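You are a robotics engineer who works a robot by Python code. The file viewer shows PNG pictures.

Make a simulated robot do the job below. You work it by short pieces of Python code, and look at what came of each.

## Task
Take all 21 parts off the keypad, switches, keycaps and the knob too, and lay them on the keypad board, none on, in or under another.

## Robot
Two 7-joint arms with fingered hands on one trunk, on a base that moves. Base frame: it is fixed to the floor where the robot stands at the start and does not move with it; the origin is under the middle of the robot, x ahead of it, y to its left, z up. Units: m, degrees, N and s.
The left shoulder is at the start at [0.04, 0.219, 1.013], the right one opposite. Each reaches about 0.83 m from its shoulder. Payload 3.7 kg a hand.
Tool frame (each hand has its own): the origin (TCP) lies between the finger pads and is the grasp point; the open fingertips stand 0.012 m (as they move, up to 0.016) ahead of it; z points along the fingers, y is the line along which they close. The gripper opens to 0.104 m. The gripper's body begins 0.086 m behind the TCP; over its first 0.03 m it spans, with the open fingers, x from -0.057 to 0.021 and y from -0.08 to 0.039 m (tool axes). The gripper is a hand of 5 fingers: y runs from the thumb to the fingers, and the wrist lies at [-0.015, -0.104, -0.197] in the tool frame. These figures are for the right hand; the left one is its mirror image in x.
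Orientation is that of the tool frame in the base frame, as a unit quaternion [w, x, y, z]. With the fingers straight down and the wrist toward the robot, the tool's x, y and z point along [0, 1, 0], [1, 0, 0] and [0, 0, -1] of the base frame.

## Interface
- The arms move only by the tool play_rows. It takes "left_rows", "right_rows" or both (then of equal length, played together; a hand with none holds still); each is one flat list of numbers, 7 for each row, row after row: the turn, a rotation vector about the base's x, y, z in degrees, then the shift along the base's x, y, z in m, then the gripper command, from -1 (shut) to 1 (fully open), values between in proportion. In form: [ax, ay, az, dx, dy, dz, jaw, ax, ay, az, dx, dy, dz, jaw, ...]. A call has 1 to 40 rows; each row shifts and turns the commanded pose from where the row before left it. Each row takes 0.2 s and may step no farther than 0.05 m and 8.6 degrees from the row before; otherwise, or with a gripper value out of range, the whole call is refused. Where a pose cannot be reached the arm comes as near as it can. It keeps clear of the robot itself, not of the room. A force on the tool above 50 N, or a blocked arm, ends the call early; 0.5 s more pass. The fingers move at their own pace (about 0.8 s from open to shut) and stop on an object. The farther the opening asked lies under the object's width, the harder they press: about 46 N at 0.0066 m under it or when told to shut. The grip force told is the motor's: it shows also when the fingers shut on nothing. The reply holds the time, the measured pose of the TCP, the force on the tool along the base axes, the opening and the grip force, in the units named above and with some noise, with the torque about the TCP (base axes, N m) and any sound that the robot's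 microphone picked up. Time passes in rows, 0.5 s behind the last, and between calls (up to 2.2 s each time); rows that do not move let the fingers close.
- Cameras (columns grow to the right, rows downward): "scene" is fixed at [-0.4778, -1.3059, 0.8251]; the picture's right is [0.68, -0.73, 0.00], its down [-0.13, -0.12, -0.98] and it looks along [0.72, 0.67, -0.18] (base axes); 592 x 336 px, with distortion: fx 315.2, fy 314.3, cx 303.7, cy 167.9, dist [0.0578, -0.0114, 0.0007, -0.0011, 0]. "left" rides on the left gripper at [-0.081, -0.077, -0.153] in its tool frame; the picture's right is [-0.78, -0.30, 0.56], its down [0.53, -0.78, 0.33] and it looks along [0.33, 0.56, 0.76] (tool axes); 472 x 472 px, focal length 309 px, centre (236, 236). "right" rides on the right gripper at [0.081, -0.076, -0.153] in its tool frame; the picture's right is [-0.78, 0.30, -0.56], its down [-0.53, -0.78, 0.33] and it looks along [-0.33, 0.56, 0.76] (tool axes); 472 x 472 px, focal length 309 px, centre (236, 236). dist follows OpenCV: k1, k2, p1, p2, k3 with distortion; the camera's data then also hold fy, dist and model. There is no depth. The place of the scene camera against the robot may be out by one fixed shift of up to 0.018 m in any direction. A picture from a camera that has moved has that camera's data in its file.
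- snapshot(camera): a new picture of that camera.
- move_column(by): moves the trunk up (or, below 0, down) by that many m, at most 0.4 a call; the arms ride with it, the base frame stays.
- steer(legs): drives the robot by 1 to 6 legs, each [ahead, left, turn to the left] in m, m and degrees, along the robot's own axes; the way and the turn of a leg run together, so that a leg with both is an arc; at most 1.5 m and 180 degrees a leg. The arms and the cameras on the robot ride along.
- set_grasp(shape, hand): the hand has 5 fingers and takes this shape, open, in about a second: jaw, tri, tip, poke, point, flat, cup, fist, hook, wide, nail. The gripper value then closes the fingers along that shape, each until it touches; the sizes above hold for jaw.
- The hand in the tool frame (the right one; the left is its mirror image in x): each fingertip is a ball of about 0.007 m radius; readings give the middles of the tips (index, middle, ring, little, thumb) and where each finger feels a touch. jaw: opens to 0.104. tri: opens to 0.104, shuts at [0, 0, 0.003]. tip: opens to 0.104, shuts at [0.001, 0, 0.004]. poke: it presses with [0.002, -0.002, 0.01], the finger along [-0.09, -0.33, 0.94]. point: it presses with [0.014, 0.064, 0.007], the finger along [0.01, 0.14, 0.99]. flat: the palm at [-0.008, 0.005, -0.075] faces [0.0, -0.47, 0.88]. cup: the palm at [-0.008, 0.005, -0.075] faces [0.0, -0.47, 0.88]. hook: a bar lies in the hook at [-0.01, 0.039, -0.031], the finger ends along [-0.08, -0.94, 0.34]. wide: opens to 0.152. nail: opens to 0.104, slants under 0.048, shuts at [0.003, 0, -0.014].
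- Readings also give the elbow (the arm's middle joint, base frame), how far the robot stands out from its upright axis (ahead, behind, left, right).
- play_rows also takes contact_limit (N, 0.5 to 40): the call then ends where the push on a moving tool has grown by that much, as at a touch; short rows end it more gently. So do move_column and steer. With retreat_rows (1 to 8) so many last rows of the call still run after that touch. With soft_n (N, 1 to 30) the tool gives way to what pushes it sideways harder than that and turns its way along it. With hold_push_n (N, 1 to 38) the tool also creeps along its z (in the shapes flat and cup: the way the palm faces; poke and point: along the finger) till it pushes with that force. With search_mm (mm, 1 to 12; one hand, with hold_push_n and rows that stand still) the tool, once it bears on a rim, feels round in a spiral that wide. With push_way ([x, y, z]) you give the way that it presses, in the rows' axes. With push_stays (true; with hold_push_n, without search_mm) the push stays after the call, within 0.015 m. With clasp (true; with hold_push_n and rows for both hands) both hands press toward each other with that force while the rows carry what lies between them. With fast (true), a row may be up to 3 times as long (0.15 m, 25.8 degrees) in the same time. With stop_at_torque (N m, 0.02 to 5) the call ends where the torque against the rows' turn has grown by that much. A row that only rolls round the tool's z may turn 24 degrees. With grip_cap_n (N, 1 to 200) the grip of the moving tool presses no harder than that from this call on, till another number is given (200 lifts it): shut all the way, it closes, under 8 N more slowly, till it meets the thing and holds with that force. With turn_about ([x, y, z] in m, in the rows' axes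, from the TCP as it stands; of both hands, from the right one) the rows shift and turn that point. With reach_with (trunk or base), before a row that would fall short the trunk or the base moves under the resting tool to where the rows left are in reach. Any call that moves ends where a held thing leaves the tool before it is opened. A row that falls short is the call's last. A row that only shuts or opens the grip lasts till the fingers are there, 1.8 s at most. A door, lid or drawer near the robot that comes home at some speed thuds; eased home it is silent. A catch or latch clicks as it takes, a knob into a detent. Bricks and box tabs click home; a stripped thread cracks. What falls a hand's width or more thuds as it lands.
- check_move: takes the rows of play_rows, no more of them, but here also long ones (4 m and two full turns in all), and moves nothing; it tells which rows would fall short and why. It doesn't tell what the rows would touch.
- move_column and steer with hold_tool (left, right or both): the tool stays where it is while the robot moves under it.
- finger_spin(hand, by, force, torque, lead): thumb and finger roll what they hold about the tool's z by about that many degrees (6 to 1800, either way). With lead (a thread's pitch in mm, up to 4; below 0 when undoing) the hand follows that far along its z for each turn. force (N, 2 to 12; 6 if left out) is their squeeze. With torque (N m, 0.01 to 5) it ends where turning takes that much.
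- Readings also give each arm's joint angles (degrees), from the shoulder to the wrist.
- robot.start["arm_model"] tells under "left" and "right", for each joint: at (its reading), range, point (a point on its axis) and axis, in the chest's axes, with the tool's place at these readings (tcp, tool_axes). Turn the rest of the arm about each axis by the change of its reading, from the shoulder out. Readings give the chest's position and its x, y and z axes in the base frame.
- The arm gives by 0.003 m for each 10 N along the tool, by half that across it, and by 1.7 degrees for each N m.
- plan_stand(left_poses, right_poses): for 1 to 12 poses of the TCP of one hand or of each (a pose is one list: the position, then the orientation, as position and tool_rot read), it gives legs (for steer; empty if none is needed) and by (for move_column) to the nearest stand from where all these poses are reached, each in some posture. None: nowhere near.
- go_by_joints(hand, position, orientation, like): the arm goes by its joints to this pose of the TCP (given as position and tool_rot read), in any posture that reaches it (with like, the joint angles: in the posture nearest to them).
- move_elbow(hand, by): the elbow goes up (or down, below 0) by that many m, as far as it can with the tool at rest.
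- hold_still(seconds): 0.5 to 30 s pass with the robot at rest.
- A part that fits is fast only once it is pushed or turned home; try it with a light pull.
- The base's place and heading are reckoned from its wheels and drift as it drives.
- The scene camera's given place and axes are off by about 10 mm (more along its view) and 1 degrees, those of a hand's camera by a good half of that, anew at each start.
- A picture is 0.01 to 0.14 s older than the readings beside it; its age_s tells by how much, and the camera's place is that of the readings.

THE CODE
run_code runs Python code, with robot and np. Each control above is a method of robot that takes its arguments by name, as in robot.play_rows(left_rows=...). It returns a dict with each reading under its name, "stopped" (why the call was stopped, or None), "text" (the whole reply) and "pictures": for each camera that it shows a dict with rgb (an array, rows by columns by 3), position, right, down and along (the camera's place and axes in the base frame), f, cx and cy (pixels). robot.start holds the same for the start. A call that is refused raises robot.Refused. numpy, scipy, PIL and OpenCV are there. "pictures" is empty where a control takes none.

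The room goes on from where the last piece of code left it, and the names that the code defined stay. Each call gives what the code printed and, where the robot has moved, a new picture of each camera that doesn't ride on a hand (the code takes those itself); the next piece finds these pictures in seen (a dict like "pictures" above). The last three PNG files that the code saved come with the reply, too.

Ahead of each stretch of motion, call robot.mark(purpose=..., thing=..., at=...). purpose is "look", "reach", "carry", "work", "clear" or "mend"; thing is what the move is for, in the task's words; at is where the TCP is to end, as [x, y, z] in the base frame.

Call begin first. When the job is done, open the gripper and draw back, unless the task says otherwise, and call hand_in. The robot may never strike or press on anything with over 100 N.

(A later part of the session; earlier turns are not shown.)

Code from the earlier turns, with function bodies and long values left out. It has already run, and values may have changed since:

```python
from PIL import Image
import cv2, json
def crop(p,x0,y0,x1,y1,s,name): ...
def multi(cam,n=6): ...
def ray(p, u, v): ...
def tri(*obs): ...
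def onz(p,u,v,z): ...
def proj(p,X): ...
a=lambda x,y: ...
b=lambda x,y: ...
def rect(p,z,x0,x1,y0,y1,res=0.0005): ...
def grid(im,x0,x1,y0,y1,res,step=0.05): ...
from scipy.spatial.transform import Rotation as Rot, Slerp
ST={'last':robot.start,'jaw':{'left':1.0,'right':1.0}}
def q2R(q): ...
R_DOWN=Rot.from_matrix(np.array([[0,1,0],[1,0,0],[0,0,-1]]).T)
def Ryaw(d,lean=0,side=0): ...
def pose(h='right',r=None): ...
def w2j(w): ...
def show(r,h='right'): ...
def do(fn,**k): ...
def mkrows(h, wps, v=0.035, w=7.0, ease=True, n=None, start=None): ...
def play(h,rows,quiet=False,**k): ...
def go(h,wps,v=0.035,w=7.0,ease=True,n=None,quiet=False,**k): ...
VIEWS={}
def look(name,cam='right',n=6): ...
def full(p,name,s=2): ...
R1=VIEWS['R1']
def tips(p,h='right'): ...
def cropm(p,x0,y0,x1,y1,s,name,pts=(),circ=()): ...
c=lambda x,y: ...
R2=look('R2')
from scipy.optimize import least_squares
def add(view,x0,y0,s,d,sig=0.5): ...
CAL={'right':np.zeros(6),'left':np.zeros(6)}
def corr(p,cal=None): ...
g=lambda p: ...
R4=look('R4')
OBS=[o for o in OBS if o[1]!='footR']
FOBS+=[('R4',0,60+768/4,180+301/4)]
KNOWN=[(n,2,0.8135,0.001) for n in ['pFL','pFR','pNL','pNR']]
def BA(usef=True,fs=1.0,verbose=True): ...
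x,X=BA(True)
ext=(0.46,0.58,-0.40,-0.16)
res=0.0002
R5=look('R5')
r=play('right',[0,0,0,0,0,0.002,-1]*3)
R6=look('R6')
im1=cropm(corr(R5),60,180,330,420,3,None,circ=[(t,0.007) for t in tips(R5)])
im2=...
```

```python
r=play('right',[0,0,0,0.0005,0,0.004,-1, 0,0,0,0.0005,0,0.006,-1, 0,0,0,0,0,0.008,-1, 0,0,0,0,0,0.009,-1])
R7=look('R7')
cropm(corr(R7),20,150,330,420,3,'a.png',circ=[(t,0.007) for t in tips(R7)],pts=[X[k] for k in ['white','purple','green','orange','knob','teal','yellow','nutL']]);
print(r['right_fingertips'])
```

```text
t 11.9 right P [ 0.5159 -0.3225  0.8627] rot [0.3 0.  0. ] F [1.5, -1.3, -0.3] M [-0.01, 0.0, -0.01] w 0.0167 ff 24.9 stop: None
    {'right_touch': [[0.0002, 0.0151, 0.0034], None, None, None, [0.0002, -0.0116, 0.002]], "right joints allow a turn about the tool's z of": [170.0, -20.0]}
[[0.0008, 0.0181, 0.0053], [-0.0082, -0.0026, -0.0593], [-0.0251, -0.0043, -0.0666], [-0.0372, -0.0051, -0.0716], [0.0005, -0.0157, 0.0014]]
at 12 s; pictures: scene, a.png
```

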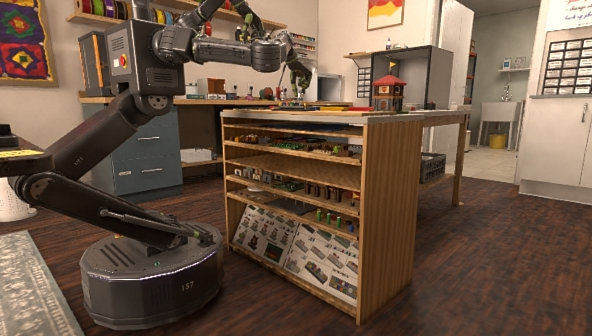

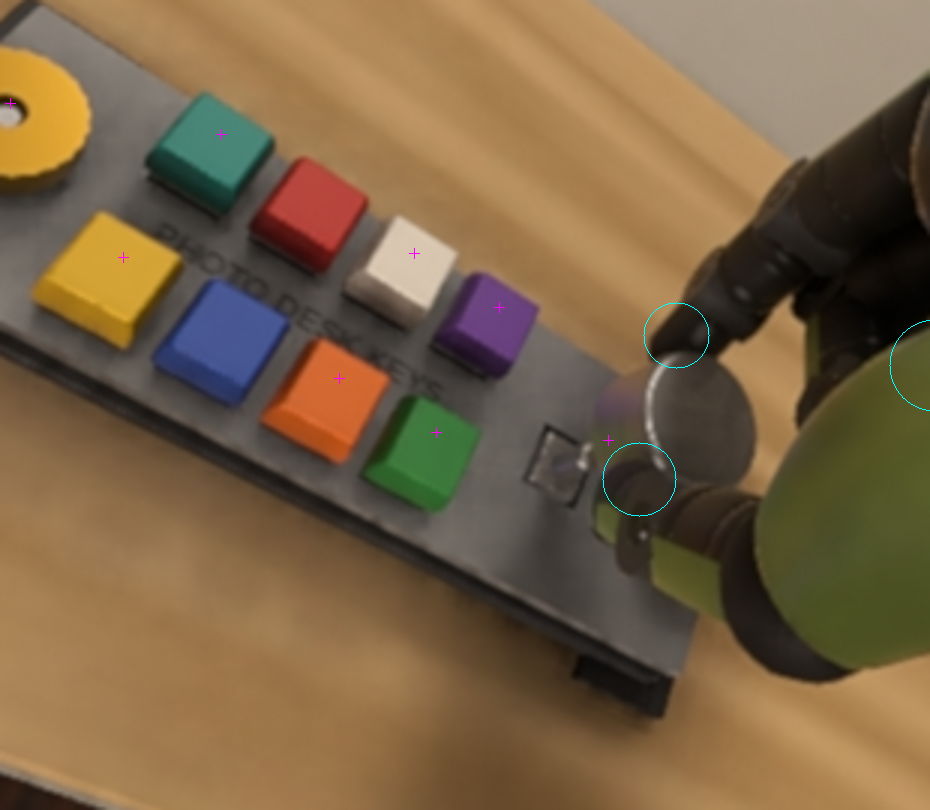

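```python
KC=np.array([0.516,-0.2779]);KY=np.radians(-0.65)
def kp(u,v,z=0.8135):
    return np.array([KC[0]+u*np.cos(KY)-v*np.sin(KY),KC[1]+u*np.sin(KY)+v*np.cos(KY),z])
KEYS={}
for i,(n,f) in enumerate(zip(['yellow','blue','orange','green'],['teal','red','white','purple'])):
    KEYS[n]=(-0.0155,0.053-0.022*i);KEYS[f]=(0.0155,0.053-0.022*i)
for k in KEYS: print(k,kp(*KEYS[k],0.832)-X[k])
def hull(p,c,b=0.009,t=0.0075,z0=0.8225,z1=0.832):
    pts=[kp(c[0]+sx*h,c[1]+sy*h,z) for h,z in((b,z0),(t,z1)) for sx in(-1,1) for sy in(-1,1)]
    return cv2.convexHull(proj(p,np.array(pts)).astype(np.float32))[:,0]
def segc(p,k):
    S=4;im=cv2.resize(p['rgb'],None,fx=S,fy=S,interpolation=cv2.INTER_CUBIC)
    h=hull(p,KEYS[k]);m=np.zeros(im.shape[:2],np.uint8);cv2.fillConvexPoly(m,(h*S).astype(np.int32),1)
    if h.min()<6 or h.max()>466: return None
    inner=cv2.erode(m,np.ones((41,41)));outer=cv2.dilate(m,np.ones((61,61)))
    ys,xs=np.nonzero(outer);sl=np.s_[ys.min():ys.max(),xs.min():xs.max()]
    f=im[sl].astype(float)+8;ch=f/f.sum(2,keepdims=True)
    if inner.sum()<10: return None
    ref=np.median(ch[inner[sl]>0],0);grey=np.array([0.35,0.33,0.32])
    d=ref-grey;t=((ch-grey)@d)/(d@d);off=np.linalg.norm(ch-grey-t[...,None]*d,axis=2)
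    mk=((t>0.55)&(off<0.35*np.linalg.norm(d))&(outer[sl]>0)).astype(np.uint8)
    mk=cv2.morphologyEx(mk,cv2.MORPH_OPEN,np.ones((7,7)))
    n,lab=cv2.connectedComponents(mk);l=np.bincount(lab[(inner[sl]>0)&(lab>0)],minlength=2).argmax()
    yy,xx=np.nonzero(lab==l)
    return np.array([xx.mean()+xs.min()+.5,yy.mean()+ys.min()+.5])/S,len(xx)/S/S
def hc(h):
    M=cv2.moments(h.astype(np.float32));return np.array([M['m10'],M['m01']])/M['m00'],M['m00']
def keyoff(p,keys=('teal','red','purple','blue','green','orange'),verbose=True):
    q=corr(p);ob={k:segc(q,k) for k in keys};ob={k:v for k,v in ob.items() if v is not None}
    def f(d):
        qq=dict(q);qq['position']=q['position']+d
        return np.r_[np.concatenate([hc(hull(qq,KEYS[k]))[0]-v[0] for k,v in ob.items()])/0.3,d/0.003]
    s=least_squares(f,np.zeros(3),x_scale=1e-3,diff_step=None,jac=lambda d:np.stack([(f(d+e*1e-4)-f(d-e*1e-4))/2e-4 for e in np.eye(3)],1))
    d2=np.mean([onz(q,*hc(hull(q,KEYS[k]))[0],0.828)-onz(q,*v[0],0.828) for k,v in ob.items()],0)
    if verbose: print('true-cam minus read',s.x,'xy only',d2[:2],'rms px',np.sqrt(np.mean(s.fun[:-3]**2))*0.3,[round(v[1]/hc(hull(q,KEYS[k]))[1],2) for k,v in ob.items()])
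    return s.x
for k in ['R0','R1','R2','R3','R4','R5','R6','R7']:
    p=VIEWS[k];P,R=pose('right',p['reading']);print(k,P,R.inv().apply(p['position']-P),p['age_s'],p['reading']['robot x, y, heading'],end=' ');keyoff(p)
```

```text
yellow [0.0003 0.0001 0.0012]
teal [0.0006 0.0002 0.0001]
blue [ 0.0009 -0.0003 -0.0004]
red [-0.     -0.0002  0.0006]
orange [ 0.0006 -0.0004  0.0005]
white [ 0.0008  0.0001 -0.0013]
green [ 0.0003 -0.0002  0.001 ]
purple [ 0.001  -0.0004 -0.0015]
R0 [ 0.3566 -0.3391  1.0541] [ 0.0823 -0.0764 -0.1529] 0.026 [-0.0017, 0.0004, -0.1] true-cam minus read [-0.      0.0005 -0.    ] xy only [-0.      0.0005] rms px 0.004643244525742377 [0.98]
R1 [ 0.4795 -0.3239  0.9328] [ 0.0817 -0.076  -0.1521] 0.023 [-0.0017, 0.0004, -0.1] true-cam minus read [ 0.0017  0.0005 -0.0051] xy only [-0.0006  0.0009] rms px 0.32779169320721857 [0.86, 0.97, 0.85, 1.02, 0.96, 1.12]
R2 [ 0.5236 -0.3243  0.8728] [ 0.0806 -0.077  -0.1517] 0.028 [-0.0017, 0.0004, -0.1] true-cam minus read [ 0.0028  0.0008 -0.0051] xy only [0.0009 0.0012] rms px 0.31361934433670763 [0.91, 0.99, 0.89, 1.0, 0.91, 1.08]
R3 [ 0.5161 -0.3253  0.8354] [ 0.0806 -0.0768 -0.1517] 0.032 [-0.0017, 0.0004, -0.1] true-cam minus read [ 0.0016  0.0003 -0.0039] xy only [-0.0005  0.0007] rms px 0.44862897217480907 [0.9, 0.99, 0.87, 1.02, 0.93, 1.08]
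R4 [ 0.5158 -0.3254  0.8247] [ 0.081  -0.0766 -0.1528] 0.032 [-0.0017, 0.0004, -0.1] true-cam minus read [ 0.0025 -0.0002 -0.0045] xy only [0.0001 0.0003] rms px 0.43936735500626833 [0.91, 1.01, 0.88, 1.03, 0.93, 1.09]
R5 [ 0.5163 -0.3218  0.8303] [ 0.0811 -0.078  -0.1503] 0.039 [-0.0016, 0.0004, -0.1] true-cam minus read [ 0.0042 -0.0009 -0.0038] xy only [ 0.0022 -0.0004] rms px 0.551728285983866 [0.93, 1.02, 0.9, 1.06, 0.94, 1.1]
R6 [ 0.5149 -0.3224  0.8364] [ 0.0799 -0.076  -0.1518] 0.026 [-0.0017, 0.0004, -0.1] true-cam minus read [ 0.0039  0.0011 -0.0045] xy only [0.0017 0.0016] rms px 0.47964213211069107 [0.91, 1.01, 0.88, 1.04, 0.93, 1.1]
R7 [ 0.5159 -0.3225  0.8627] [ 0.0802 -0.0775 -0.1518] 0.046 [-0.0017, 0.0004, -0.1] true-cam minus read [ 0.0045  0.0004 -0.0048] xy only [0.0025 0.0008] rms px 0.42374316863826506 [0.92, 1.0, 0.89, 1.03, 0.94, 1.11]
at 12 s; pictures: none, as the robot has not moved
```

```python
ext=(0.465,0.555,-0.39,-0.165);res=0.0002
ims=[grid(rect(corr(VIEWS[k]),0.805,*ext,res),*ext,res,0.02) for k in ['R2','R7']]
Image.fromarray(np.vstack(ims)).save('a.png')
```

```text
at 12 s; pictures: a.png
```

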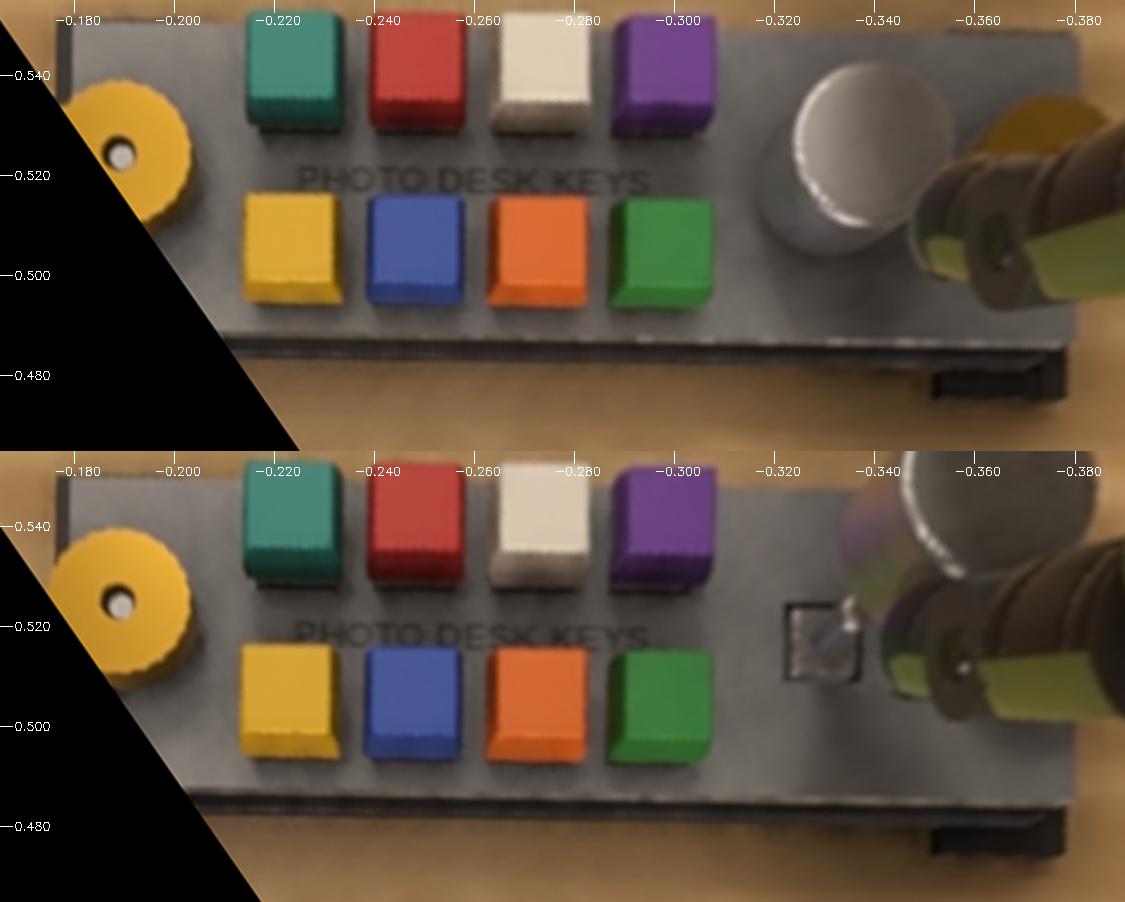

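```python
CMD={'right':[np.array([0.5169,-0.3242,0.863]),R_DOWN],'left':[np.array([0.4777,-0.0685,1.1137]),R_DOWN]}
import re
def play(h,rows,quiet=False,**k):
    r=do('play_rows',**{h+'_rows':rows},**k)
    A=np.array(rows).reshape(-1,7);P,R=CMD[h];n=len(A)
    if r['stopped'] is not None:
        m=re.search(r'row (\d+)',r['stopped']);n=int(m.group(1)) if m else n
    for i in range(n):
        P=P+A[i,3:6];R=Rot.from_rotvec(A[i,:3],degrees=True)*R
    ST['jaw'][h]=A[n-1,6]
    if r['stopped'] is not None or k.get('hold_push_n'):
        d=A[n-1,3:6];Pm=pose(h,r)[0]
        if k.get('hold_push_n'): d=R.apply([0,0,1])
        if np.linalg.norm(d)>0:
            d=d/np.linalg.norm(d);P=P+d*((Pm-P)@d)
    CMD[h]=[P,R]
    if not quiet: show(r,h)
    return r
def show(r,h='right'):
    P,R=pose(h,r)
    s='t %.1f P %s err(mm) %s rot %s F %s w %s ff %s'%(r['t'],P,np.round((P-CMD[h][0])*1000,1),np.round((R*R_DOWN.inv()).as_rotvec(degrees=True),1),r[h+'_force'],r[h+'_grip_width'],r[h+'_finger_force'])
    if r['stopped']: s+=' STOP: '+r['stopped'][:110]
    known=set(robot.start.keys())
    for k,v in r.items():
        if k in known or 'joints allow' in k or k.startswith('stopped') or (k.endswith('mean force') and not k.startswith(h)): continue
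        s+=' | %s: %s'%(k,v)
    print(s)
def go(h,wps,v=0.035,w=7.0,ease=True,n=None,quiet=False,**k):
    return play(h,mkrows(h,wps,v,w,ease,n,start=tuple(CMD[h])),quiet=quiet,**k)
robot.mark(purpose='carry',thing='knob',at=[0.62,-0.33,0.81])
r=go('right',[([0.57,-0.327,0.866],None,None),([0.612,-0.33,0.85],None,None),([0.62,-0.33,0.822],None,None)])
R8=look('R8')
r=go('right',[([0.62,-0.33,0.80],None,None)],v=0.003,ease=False,contact_limit=2.5)
R9=look('R9');full(R8,'a.png');cropm(corr(R9),130,180,330,420,4,'b.png',circ=[(t,0.007) for t in tips(R9)]);
```

```text
t 13.6 P [ 0.6203 -0.3274  0.821 ] err(mm) [ 0.3  2.6 -1. ] rot [0.4 0.1 0.2] F [0.7, 0.0, -1.1] w 0.0167 ff 24.5 | right_touch: [[-0.0001, 0.0156, 0.0041], None, None, None, [0.0002, -0.0121, 0.0016]]
t 15.8 P [ 0.6201 -0.3296  0.8054] err(mm) [0.1 0.4 0. ] rot [0.3 0.  0. ] F [-0.5, -0.1, 0.7] w 0.0168 ff 25.0 STOP: stopped in row 8 (right hand): the force on the tool changed by as much as was asked; the commanded pose now l | right_touch: [[0.0003, 0.0142, 0.0035], None, None, None, [-0.001, -0.0127, 0.002]]
at 16 s; pictures: scene, a.png, b.png
```

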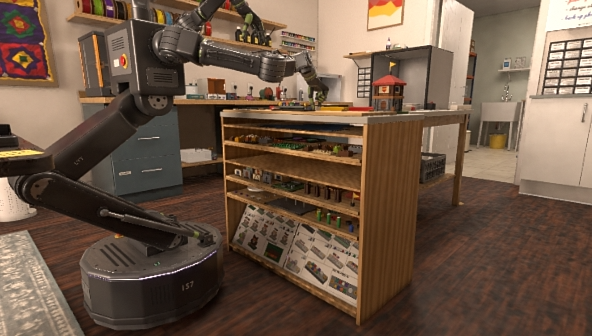

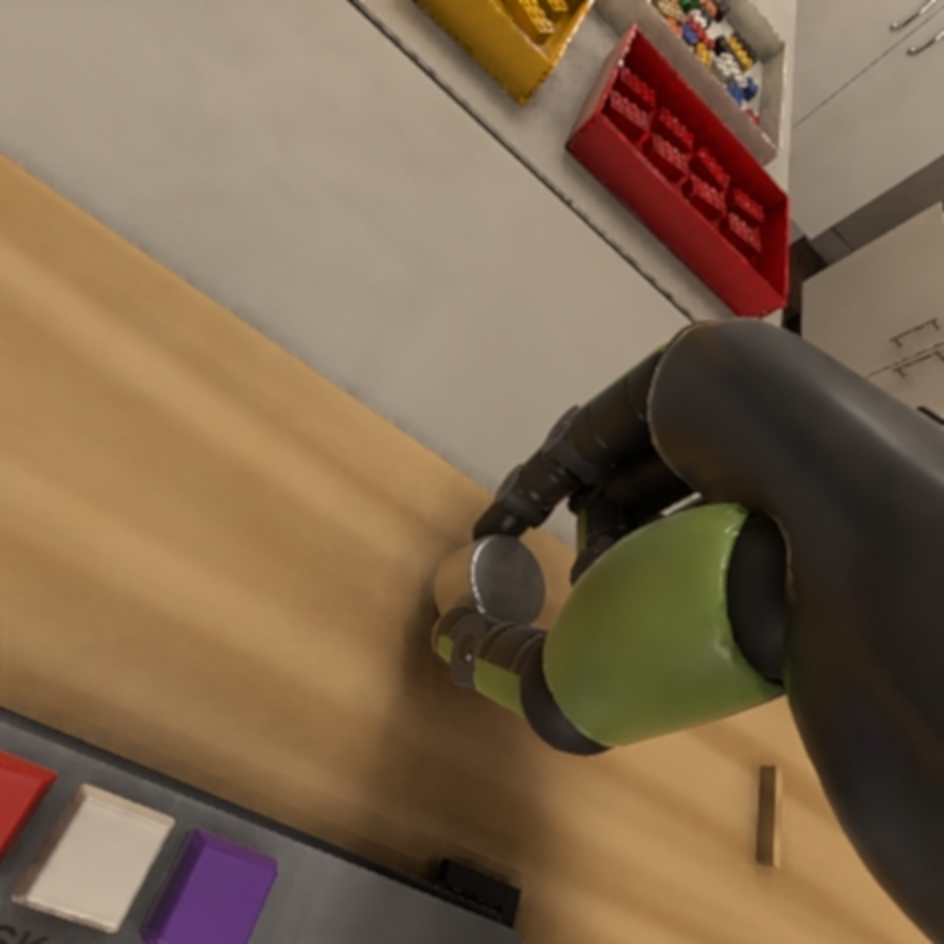

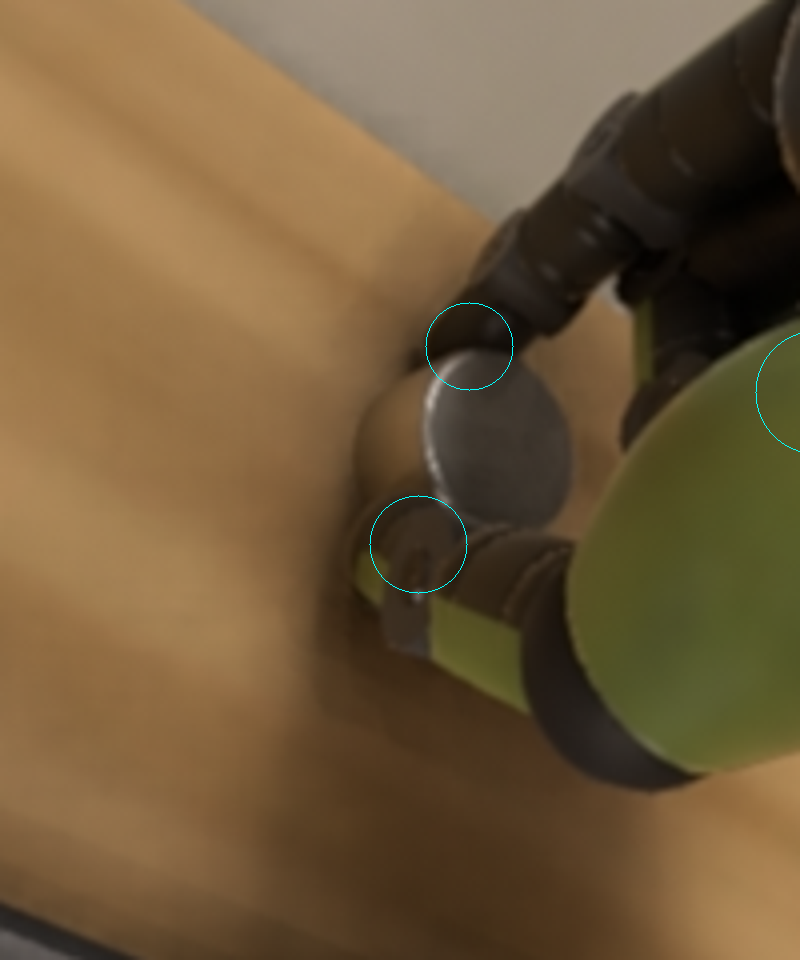

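```python
def toolpt(p,u,v,xt):
    P,R=pose(p['cam'],p['reading']);o,d=ray(corr(p),u,v);o=R.inv().apply(o-P);d=R.inv().apply(d)
    return o+d*(xt-o[0])/d[0]
def toolgrid(p,xt,res=0.0001,y0=-0.05,y1=0.06,z0=-0.06,z1=0.02):
    P,R=pose(p['cam'],p['reading']);Y,Z=np.meshgrid(np.arange(y0,y1,res),np.arange(z0,z1,res))
    W=P+np.stack([np.full_like(Y,xt),Y,Z],-1)@R.as_matrix().T
    uv=proj(corr(p),W)-0.5
    im=cv2.remap(p['rgb'],uv[...,0].astype(np.float32),uv[...,1].astype(np.float32),cv2.INTER_CUBIC)
    im=(255*(im/255.)**0.65).astype(np.uint8)
    for y in np.arange(y0,y1,0.01):
        for z in np.arange(z0,z1,0.01): cv2.drawMarker(im,(int((y-y0)/res),int((z-z0)/res)),(255,255,255),cv2.MARKER_CROSS,6,1)
    for t in np.array(p['reading'][p['cam']+'_fingertips'])[[0,4]]: cv2.circle(im,(int((t[1]-y0)/res),int((t[2]-z0)/res)),4,(0,255,255),-1)
    return im
Image.fromarray(toolgrid(R2,0.0)).save('a.png');Image.fromarray(toolgrid(R8,0.0)).save('b.png')
crop(R8,195,190,325,370,6,'c.png')
```

```text
at 16 s; pictures: a.png, b.png, c.png
```

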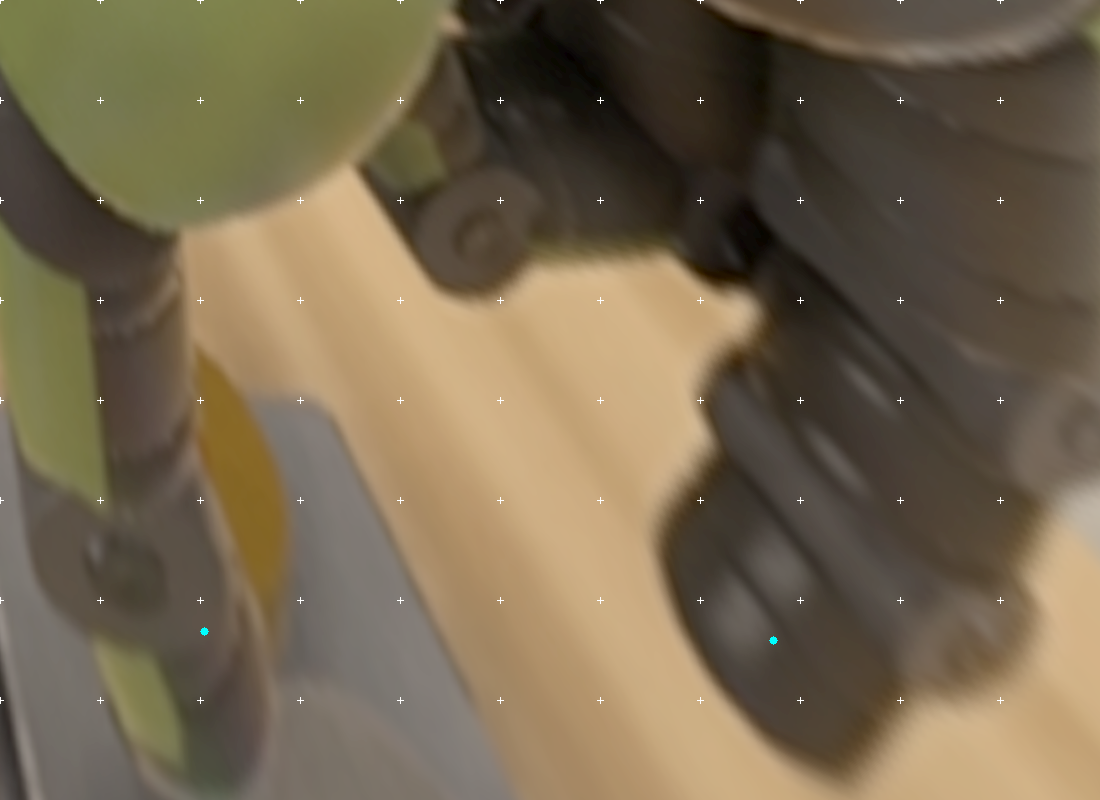

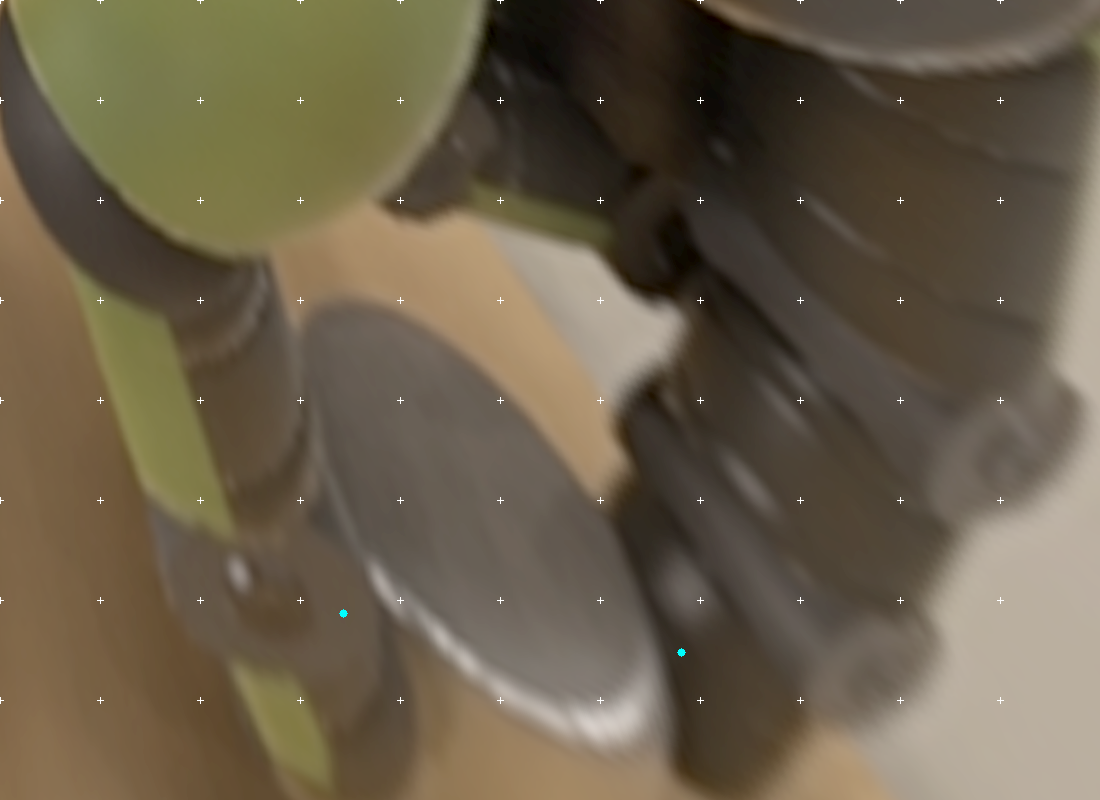

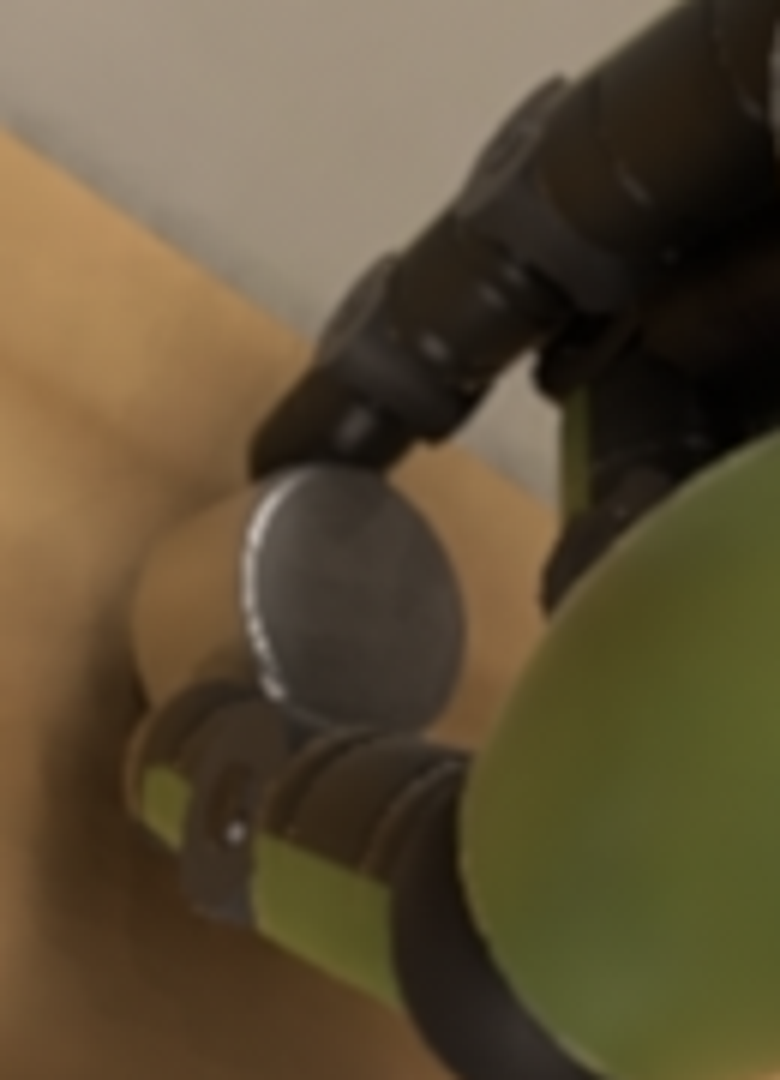

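```python
robot.mark(purpose='clear',thing='knob',at=[0.62,-0.33,0.84])
r=play('right',[0,0,0,0,0,0,w2j(0.04)])
robot.mark(purpose='reach',thing='green keycap',at=[0.5,-0.291,0.834])
r=go('right',[([0.62,-0.33,0.842],None,None),([0.60,-0.324,0.86],None,w2j(0.03)),([0.52,-0.296,0.862],None,w2j(0.019)),([0.499,-0.2915,0.85],None,w2j(0.019))],v=0.03)
print(r['right_fingertips'])
R10=look('R10');keyoff(R10,('teal','red','blue','orange'))
cropm(corr(R10),130,200,330,380,5,'a.png',circ=[(t,0.007) for t in tips(R10)],pts=[X[k] for k in ['white','purple','green','orange','blue']]);
full(R10,'b.png')
ext=(0.40,0.72,-0.76,-0.15);res=0.0008
Image.fromarray(np.vstack([grid(rect(corr(VIEWS[k]),0.794,*ext,res),*ext,res) for k in ['R1','R8','R10']])).save('c.png')
```

```text
t 17.1 P [ 0.6193 -0.3284  0.8046] err(mm) [-0.7  1.6 -0.8] rot [0.3 0.  0. ] F [0.5, 0.1, -0.7] w 0.0414 ff 0.0 | right_mean force: [0.18, 0.07, 0.29]
t 19.4 P [ 0.4976 -0.2896  0.8485] err(mm) [-1.4  1.9 -1.5] rot [0.3 0.  0. ] F [0.1, -0.2, -0.2] w 0.0171 ff 0.1
[[0.0002, 0.0162, 0.0044], [-0.0092, -0.0038, -0.0471], [-0.025, -0.0065, -0.0547], [-0.0351, -0.008, -0.0609], [0.0002, -0.0172, 0.0023]]
true-cam minus read [ 0.0031  0.     -0.0037] xy only [0.001  0.0008] rms px 0.353341976198894 [0.89, 0.97, 0.96, 1.12]
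at 19 s; pictures: scene, a.png, b.png, c.png
```

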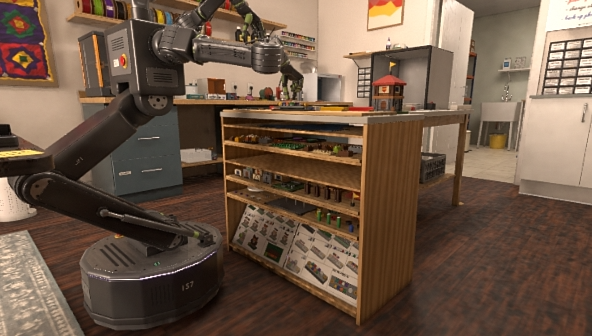

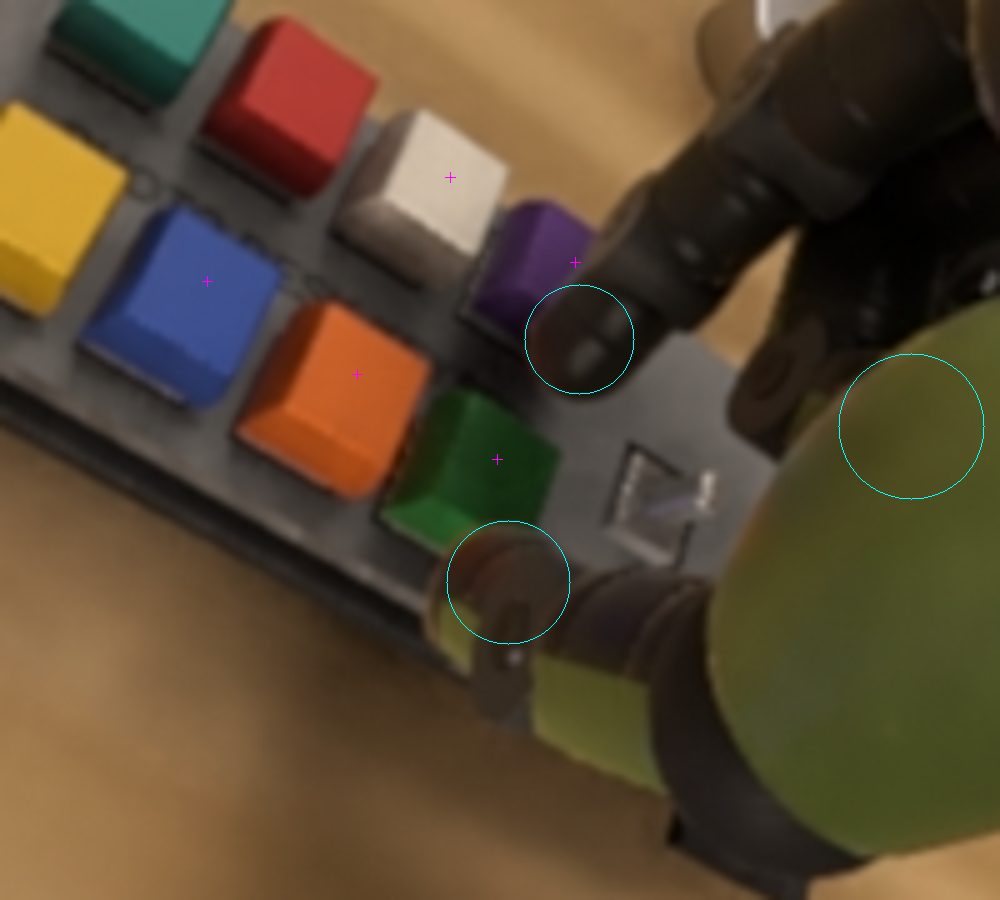

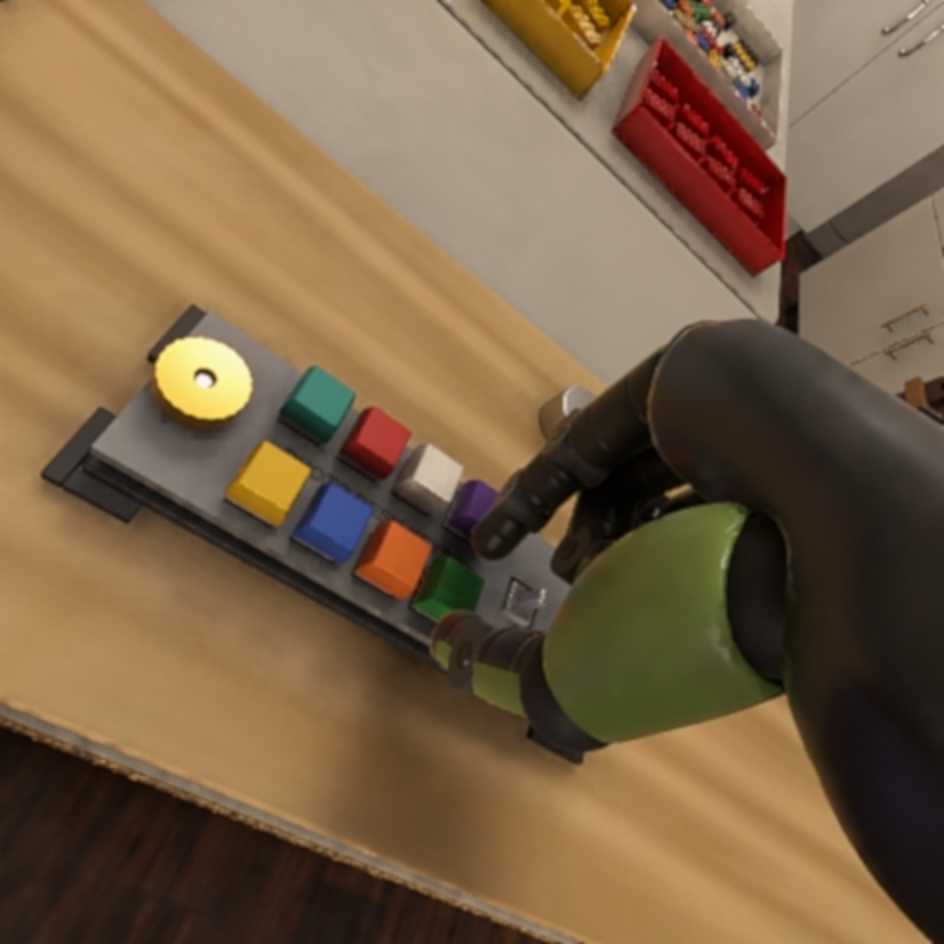

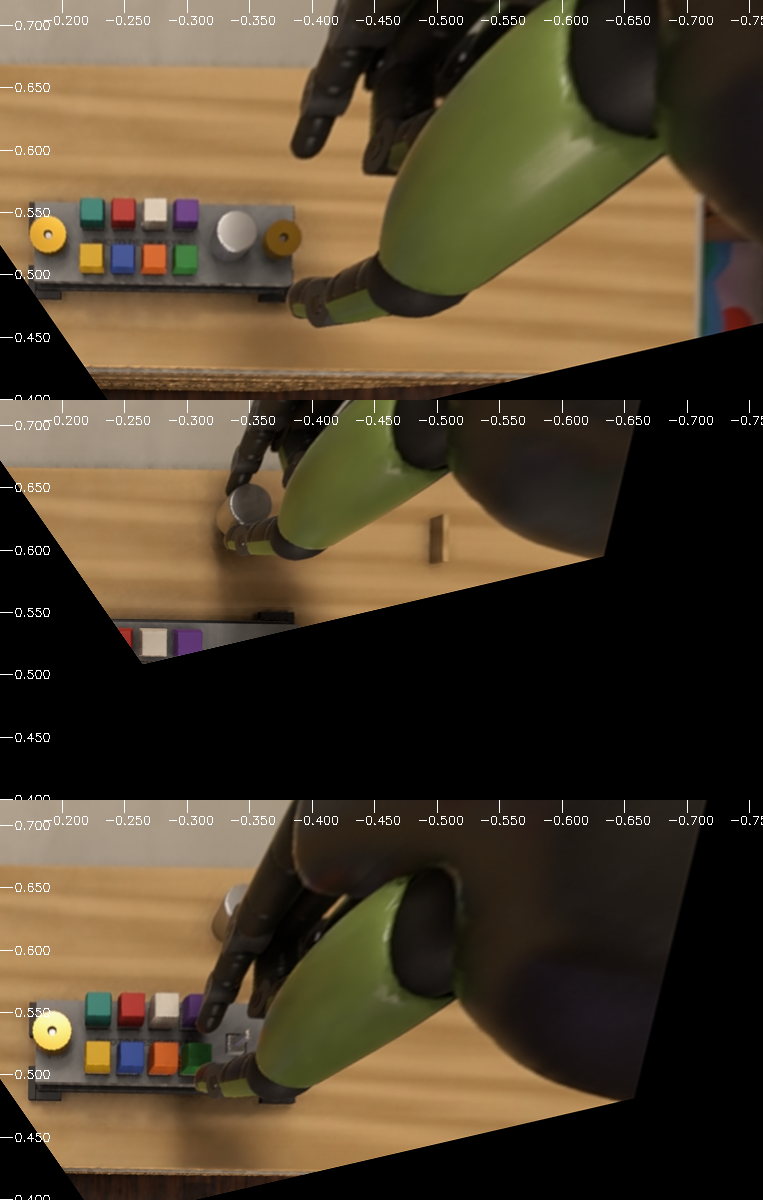

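```python
P=CMD['right'][0]+[0.0007,-0.0017,0];P[2]=0.835
r=go('right',[(P,None,None)],v=0.005,ease=False,contact_limit=3)
print(r['right_fingertips'])
R11=look('R11');keyoff(R11,('teal','red','blue','orange'))
cropm(corr(R11),160,210,320,370,6,'a.png',circ=[(t,0.007) for t in tips(R11)[[0,4]]],pts=[X[k] for k in ['white','purple','green','orange','blue']]);
```

```text
t 20.7 P [ 0.4981 -0.2927  0.835 ] err(mm) [-1.6  0.5  0. ] rot [0.3 0.  0. ] F [0.0, -0.4, 0.9] w 0.0173 ff 0.0 | right_touch: [[0.0008, 0.0109, 0.0058], None, None, None, None]
[[-0.0001, 0.0168, 0.0038], [-0.0092, -0.0038, -0.0471], [-0.025, -0.0065, -0.0547], [-0.0351, -0.008, -0.0609], [0.0002, -0.0172, 0.0023]]
true-cam minus read [ 0.0043  0.0012 -0.0036] xy only [0.0021 0.002 ] rms px 0.3406515103220132 [0.9, 0.98, 0.97, 1.12]
at 21 s; pictures: scene, a.png
```

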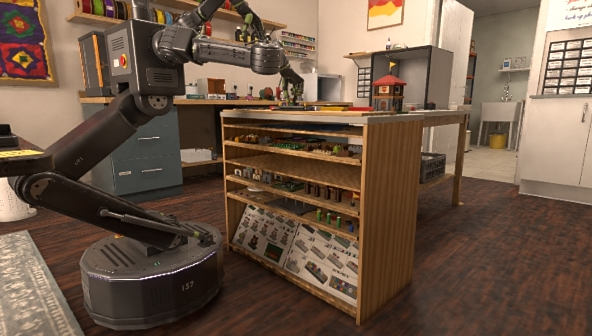

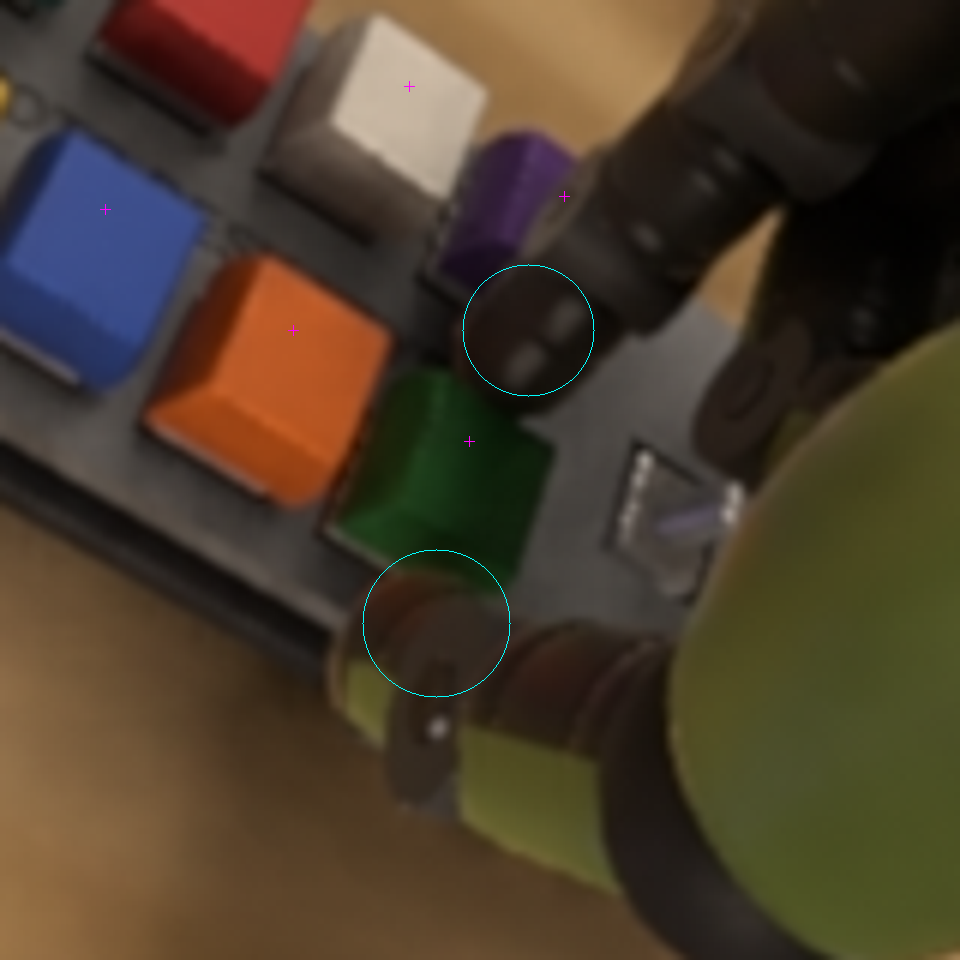

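```python
r=play('right',[0,0,0,0.0025,0,0,w2j(0.012), 0,0,0,0,0,0,-1],grip_cap_n=15);print(r['right_fingertips'])
R12=look('R12')
robot.mark(purpose='work',thing='green keycap',at=[0.5,-0.291,0.855])
r=play('right',[0,0,0,0,0,0.003,-1]*2+[0,0,0,0,0,0.005,-1]*3);print(r['right_fingertips'])
R13=look('R13')
Image.fromarray(np.hstack([cropm(corr(p),160,210,320,370,4,None) for p in (R12,R13)])).save('a.png')
```

```text
t 21.8 P [ 0.5017 -0.2923  0.8366] err(mm) [-0.5  0.9  1.6] rot [0.3 0.  0. ] F [0.9, -1.4, 5.5] w 0.0125 ff 14.6 | right_touch: [[-0.0013, 0.0079, 0.0088], None, None, None, [-0.0026, -0.0077, 0.0094]]
[[0.0021, 0.0082, 0.0022], [-0.0087, -0.0034, -0.0532], [-0.0252, -0.0067, -0.0624], [-0.0365, -0.0067, -0.0684], [0.0009, -0.0067, 0.0012]]
t 23.1 P [ 0.5015 -0.2925  0.8449] err(mm) [-0.7  0.7  0. ] rot [ 0.3  0.  -0.1] F [0.0, -0.3, -0.2] w 0.0 ff 7.2 STOP: stopped in row 5 (right hand): the held thing left the tool; the commanded pose is now the measured one
[[0.0012, 0.0077, 0.0058], [-0.0082, -0.0035, -0.0476], [-0.0246, -0.0074, -0.0564], [-0.0361, -0.0081, -0.0625], [-0.0004, -0.0059, 0.0035]]
at 23 s; pictures: scene, a.png
```

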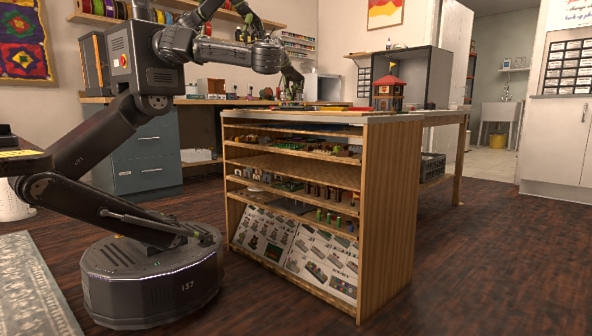

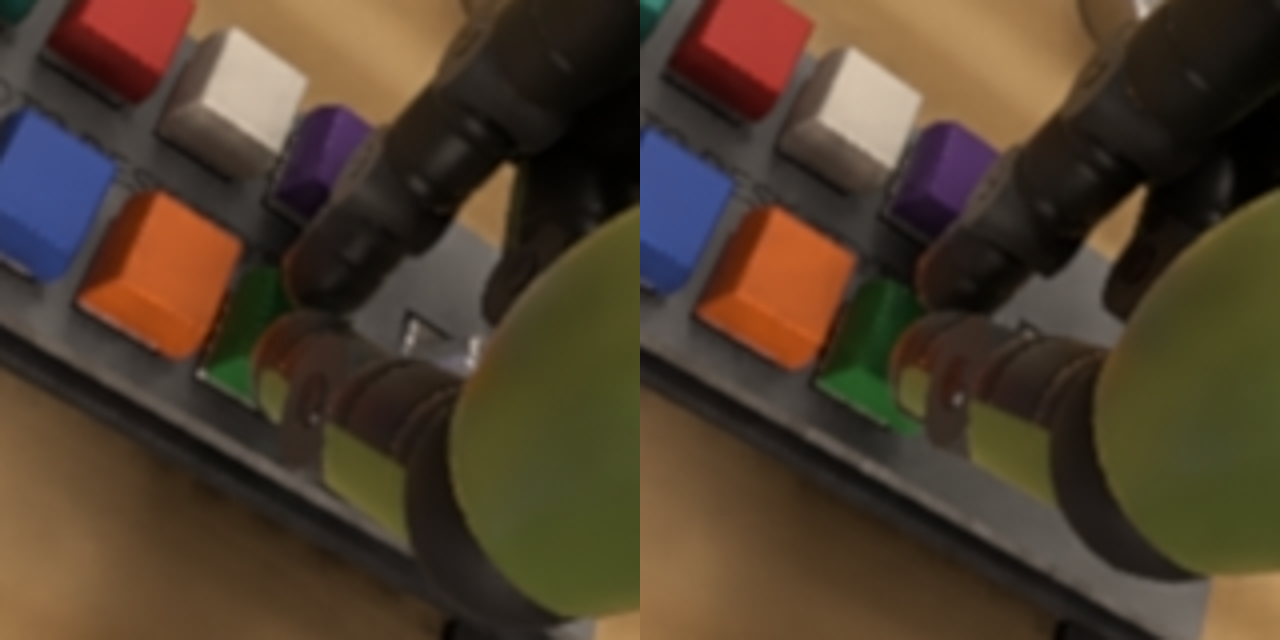

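```python
CMD['right'][0]=pose()[0].copy()
RK=Ryaw(-0.65,-5)
robot.mark(purpose='mend',thing='green keycap',at=[0.5,-0.292,0.8285])
r=go('right',[([0.5003,-0.2925,0.8445],RK,w2j(0.019))],n=2,ease=False);print(r['right_fingertips'])
r=go('right',[([0.5003,-0.2925,0.8285],None,None)],v=0.005,ease=False,contact_limit=4);print(r['right_fingertips'])
R14=look('R14');keyoff(R14,('teal','red','blue','orange'))
cropm(corr(R14),160,210,320,370,6,'a.png',circ=[(t,0.007) for t in tips(R14)[[0,4]]]);
```

```text
t 24.1 P [ 0.5002 -0.2918  0.8452] err(mm) [-0.1  0.7  0.7] rot [ 0.2 -4.9 -0.7] F [0.1, 0.2, -0.1] w 0.0163 ff 0.1
[[0.001, 0.0154, 0.0043], [-0.0079, -0.0041, -0.0477], [-0.0255, -0.0069, -0.0546], [-0.037, -0.008, -0.0624], [-0.0006, -0.0162, 0.0031]]
t 25.4 P [ 0.5002 -0.2926  0.8284] err(mm) [-0.1 -0.1 -0.1] rot [ 0.2 -4.9 -0.7] F [-0.1, 0.1, 0.8] w 0.0179 ff 0.1 | right_touch: [[0.0, 0.0179, 0.0026], None, None, None, None]
[[0.0, 0.0156, 0.0039], [-0.0083, -0.0038, -0.0466], [-0.0255, -0.0069, -0.0546], [-0.037, -0.008, -0.0624], [-0.0006, -0.0162, 0.0031]]
true-cam minus read [ 0.0042 -0.0004 -0.0034] xy only [0.0017 0.0004] rms px 0.4148472329337482 [0.9, 0.99, 0.97, 1.12]
at 25 s; pictures: scene, a.png
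```

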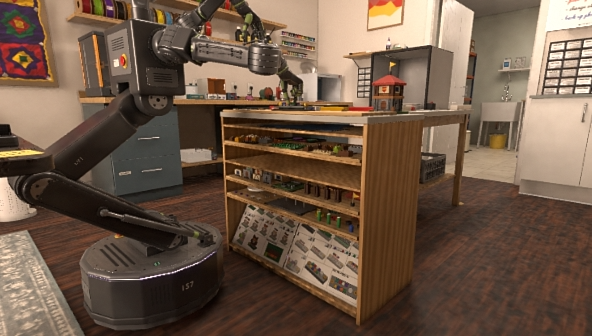

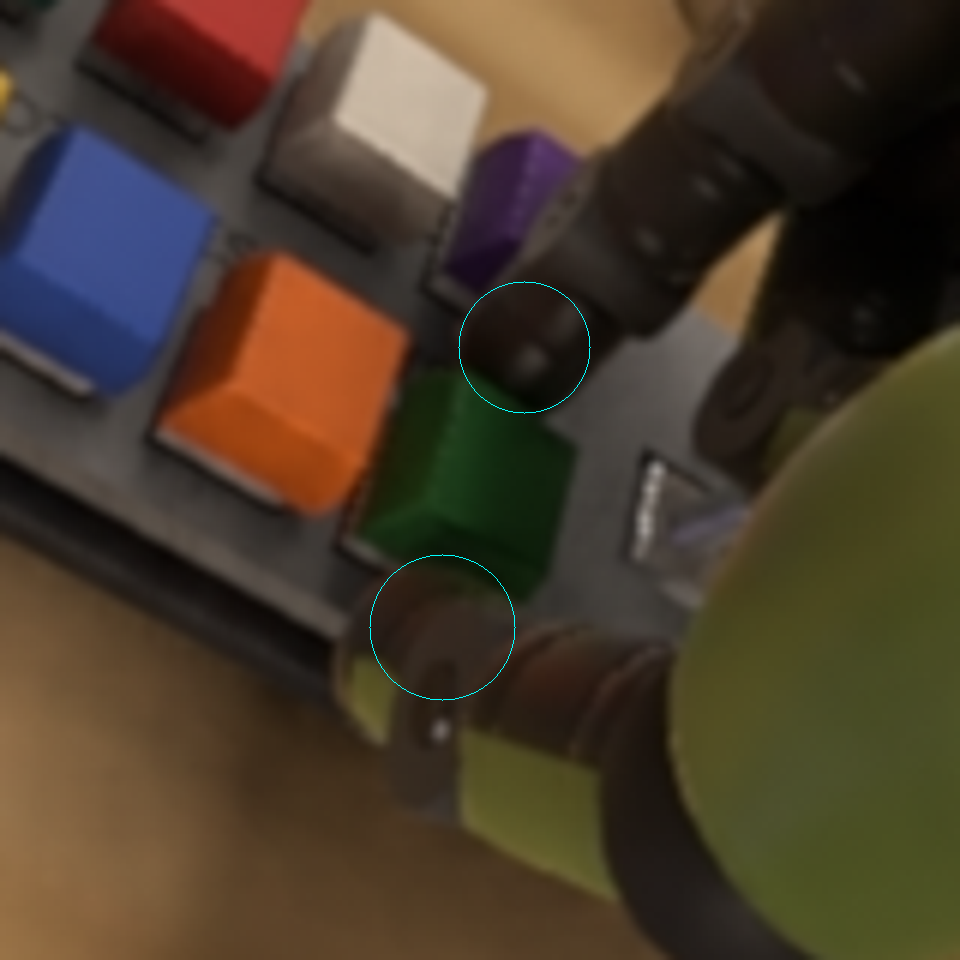

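```python
r=play('right',[0,0,0,0.0007,0,0,-1],grip_cap_n=15);print(r['right_fingertips'])
R12=look('R15')
robot.mark(purpose='work',thing='green keycap',at=[0.5,-0.291,0.85])
r=play('right',[0,0,0,0,0,0.003,-1]*2+[0,0,0,0,0,0.005,-1]*3);print(r['right_fingertips'])
R13=look('R16')
Image.fromarray(np.hstack([cropm(corr(p),160,210,320,370,4,None) for p in (R12,R13)])).save('a.png')
```

```text
t 26.4 P [ 0.5011 -0.2932  0.8288] err(mm) [ 0.1 -0.7  0.3] rot [ 0.2 -5.  -0.9] F [0.3, -0.8, 1.3] w 0.0112 ff 15.3 | right_touch: [[0.0015, 0.0092, 0.0045], None, None, None, [0.0005, -0.0088, 0.0042]]
[[0.0007, 0.0131, 0.0035], [-0.0081, -0.0027, -0.0517], [-0.0249, -0.007, -0.0597], [-0.0363, -0.0084, -0.0649], [0.0002, -0.0128, 0.0036]]
t 27.8 P [ 0.5017 -0.2914  0.8493] err(mm) [ 0.7  1.1 -0.2] rot [ 0.2 -5.  -0.9] F [0.0, 0.3, 0.1] w 0.0102 ff 15.0 | right_touch: [[0.0013, 0.0087, 0.0049], None, None, None, [0.0004, -0.0087, 0.004]] | heard: pop
[[0.0007, 0.0131, 0.0035], [-0.0082, -0.0015, -0.0576], [-0.0253, -0.005, -0.0652], [-0.0371, -0.0069, -0.0716], [0.0006, -0.0142, 0.0032]]
at 28 s; pictures: scene, a.png
```

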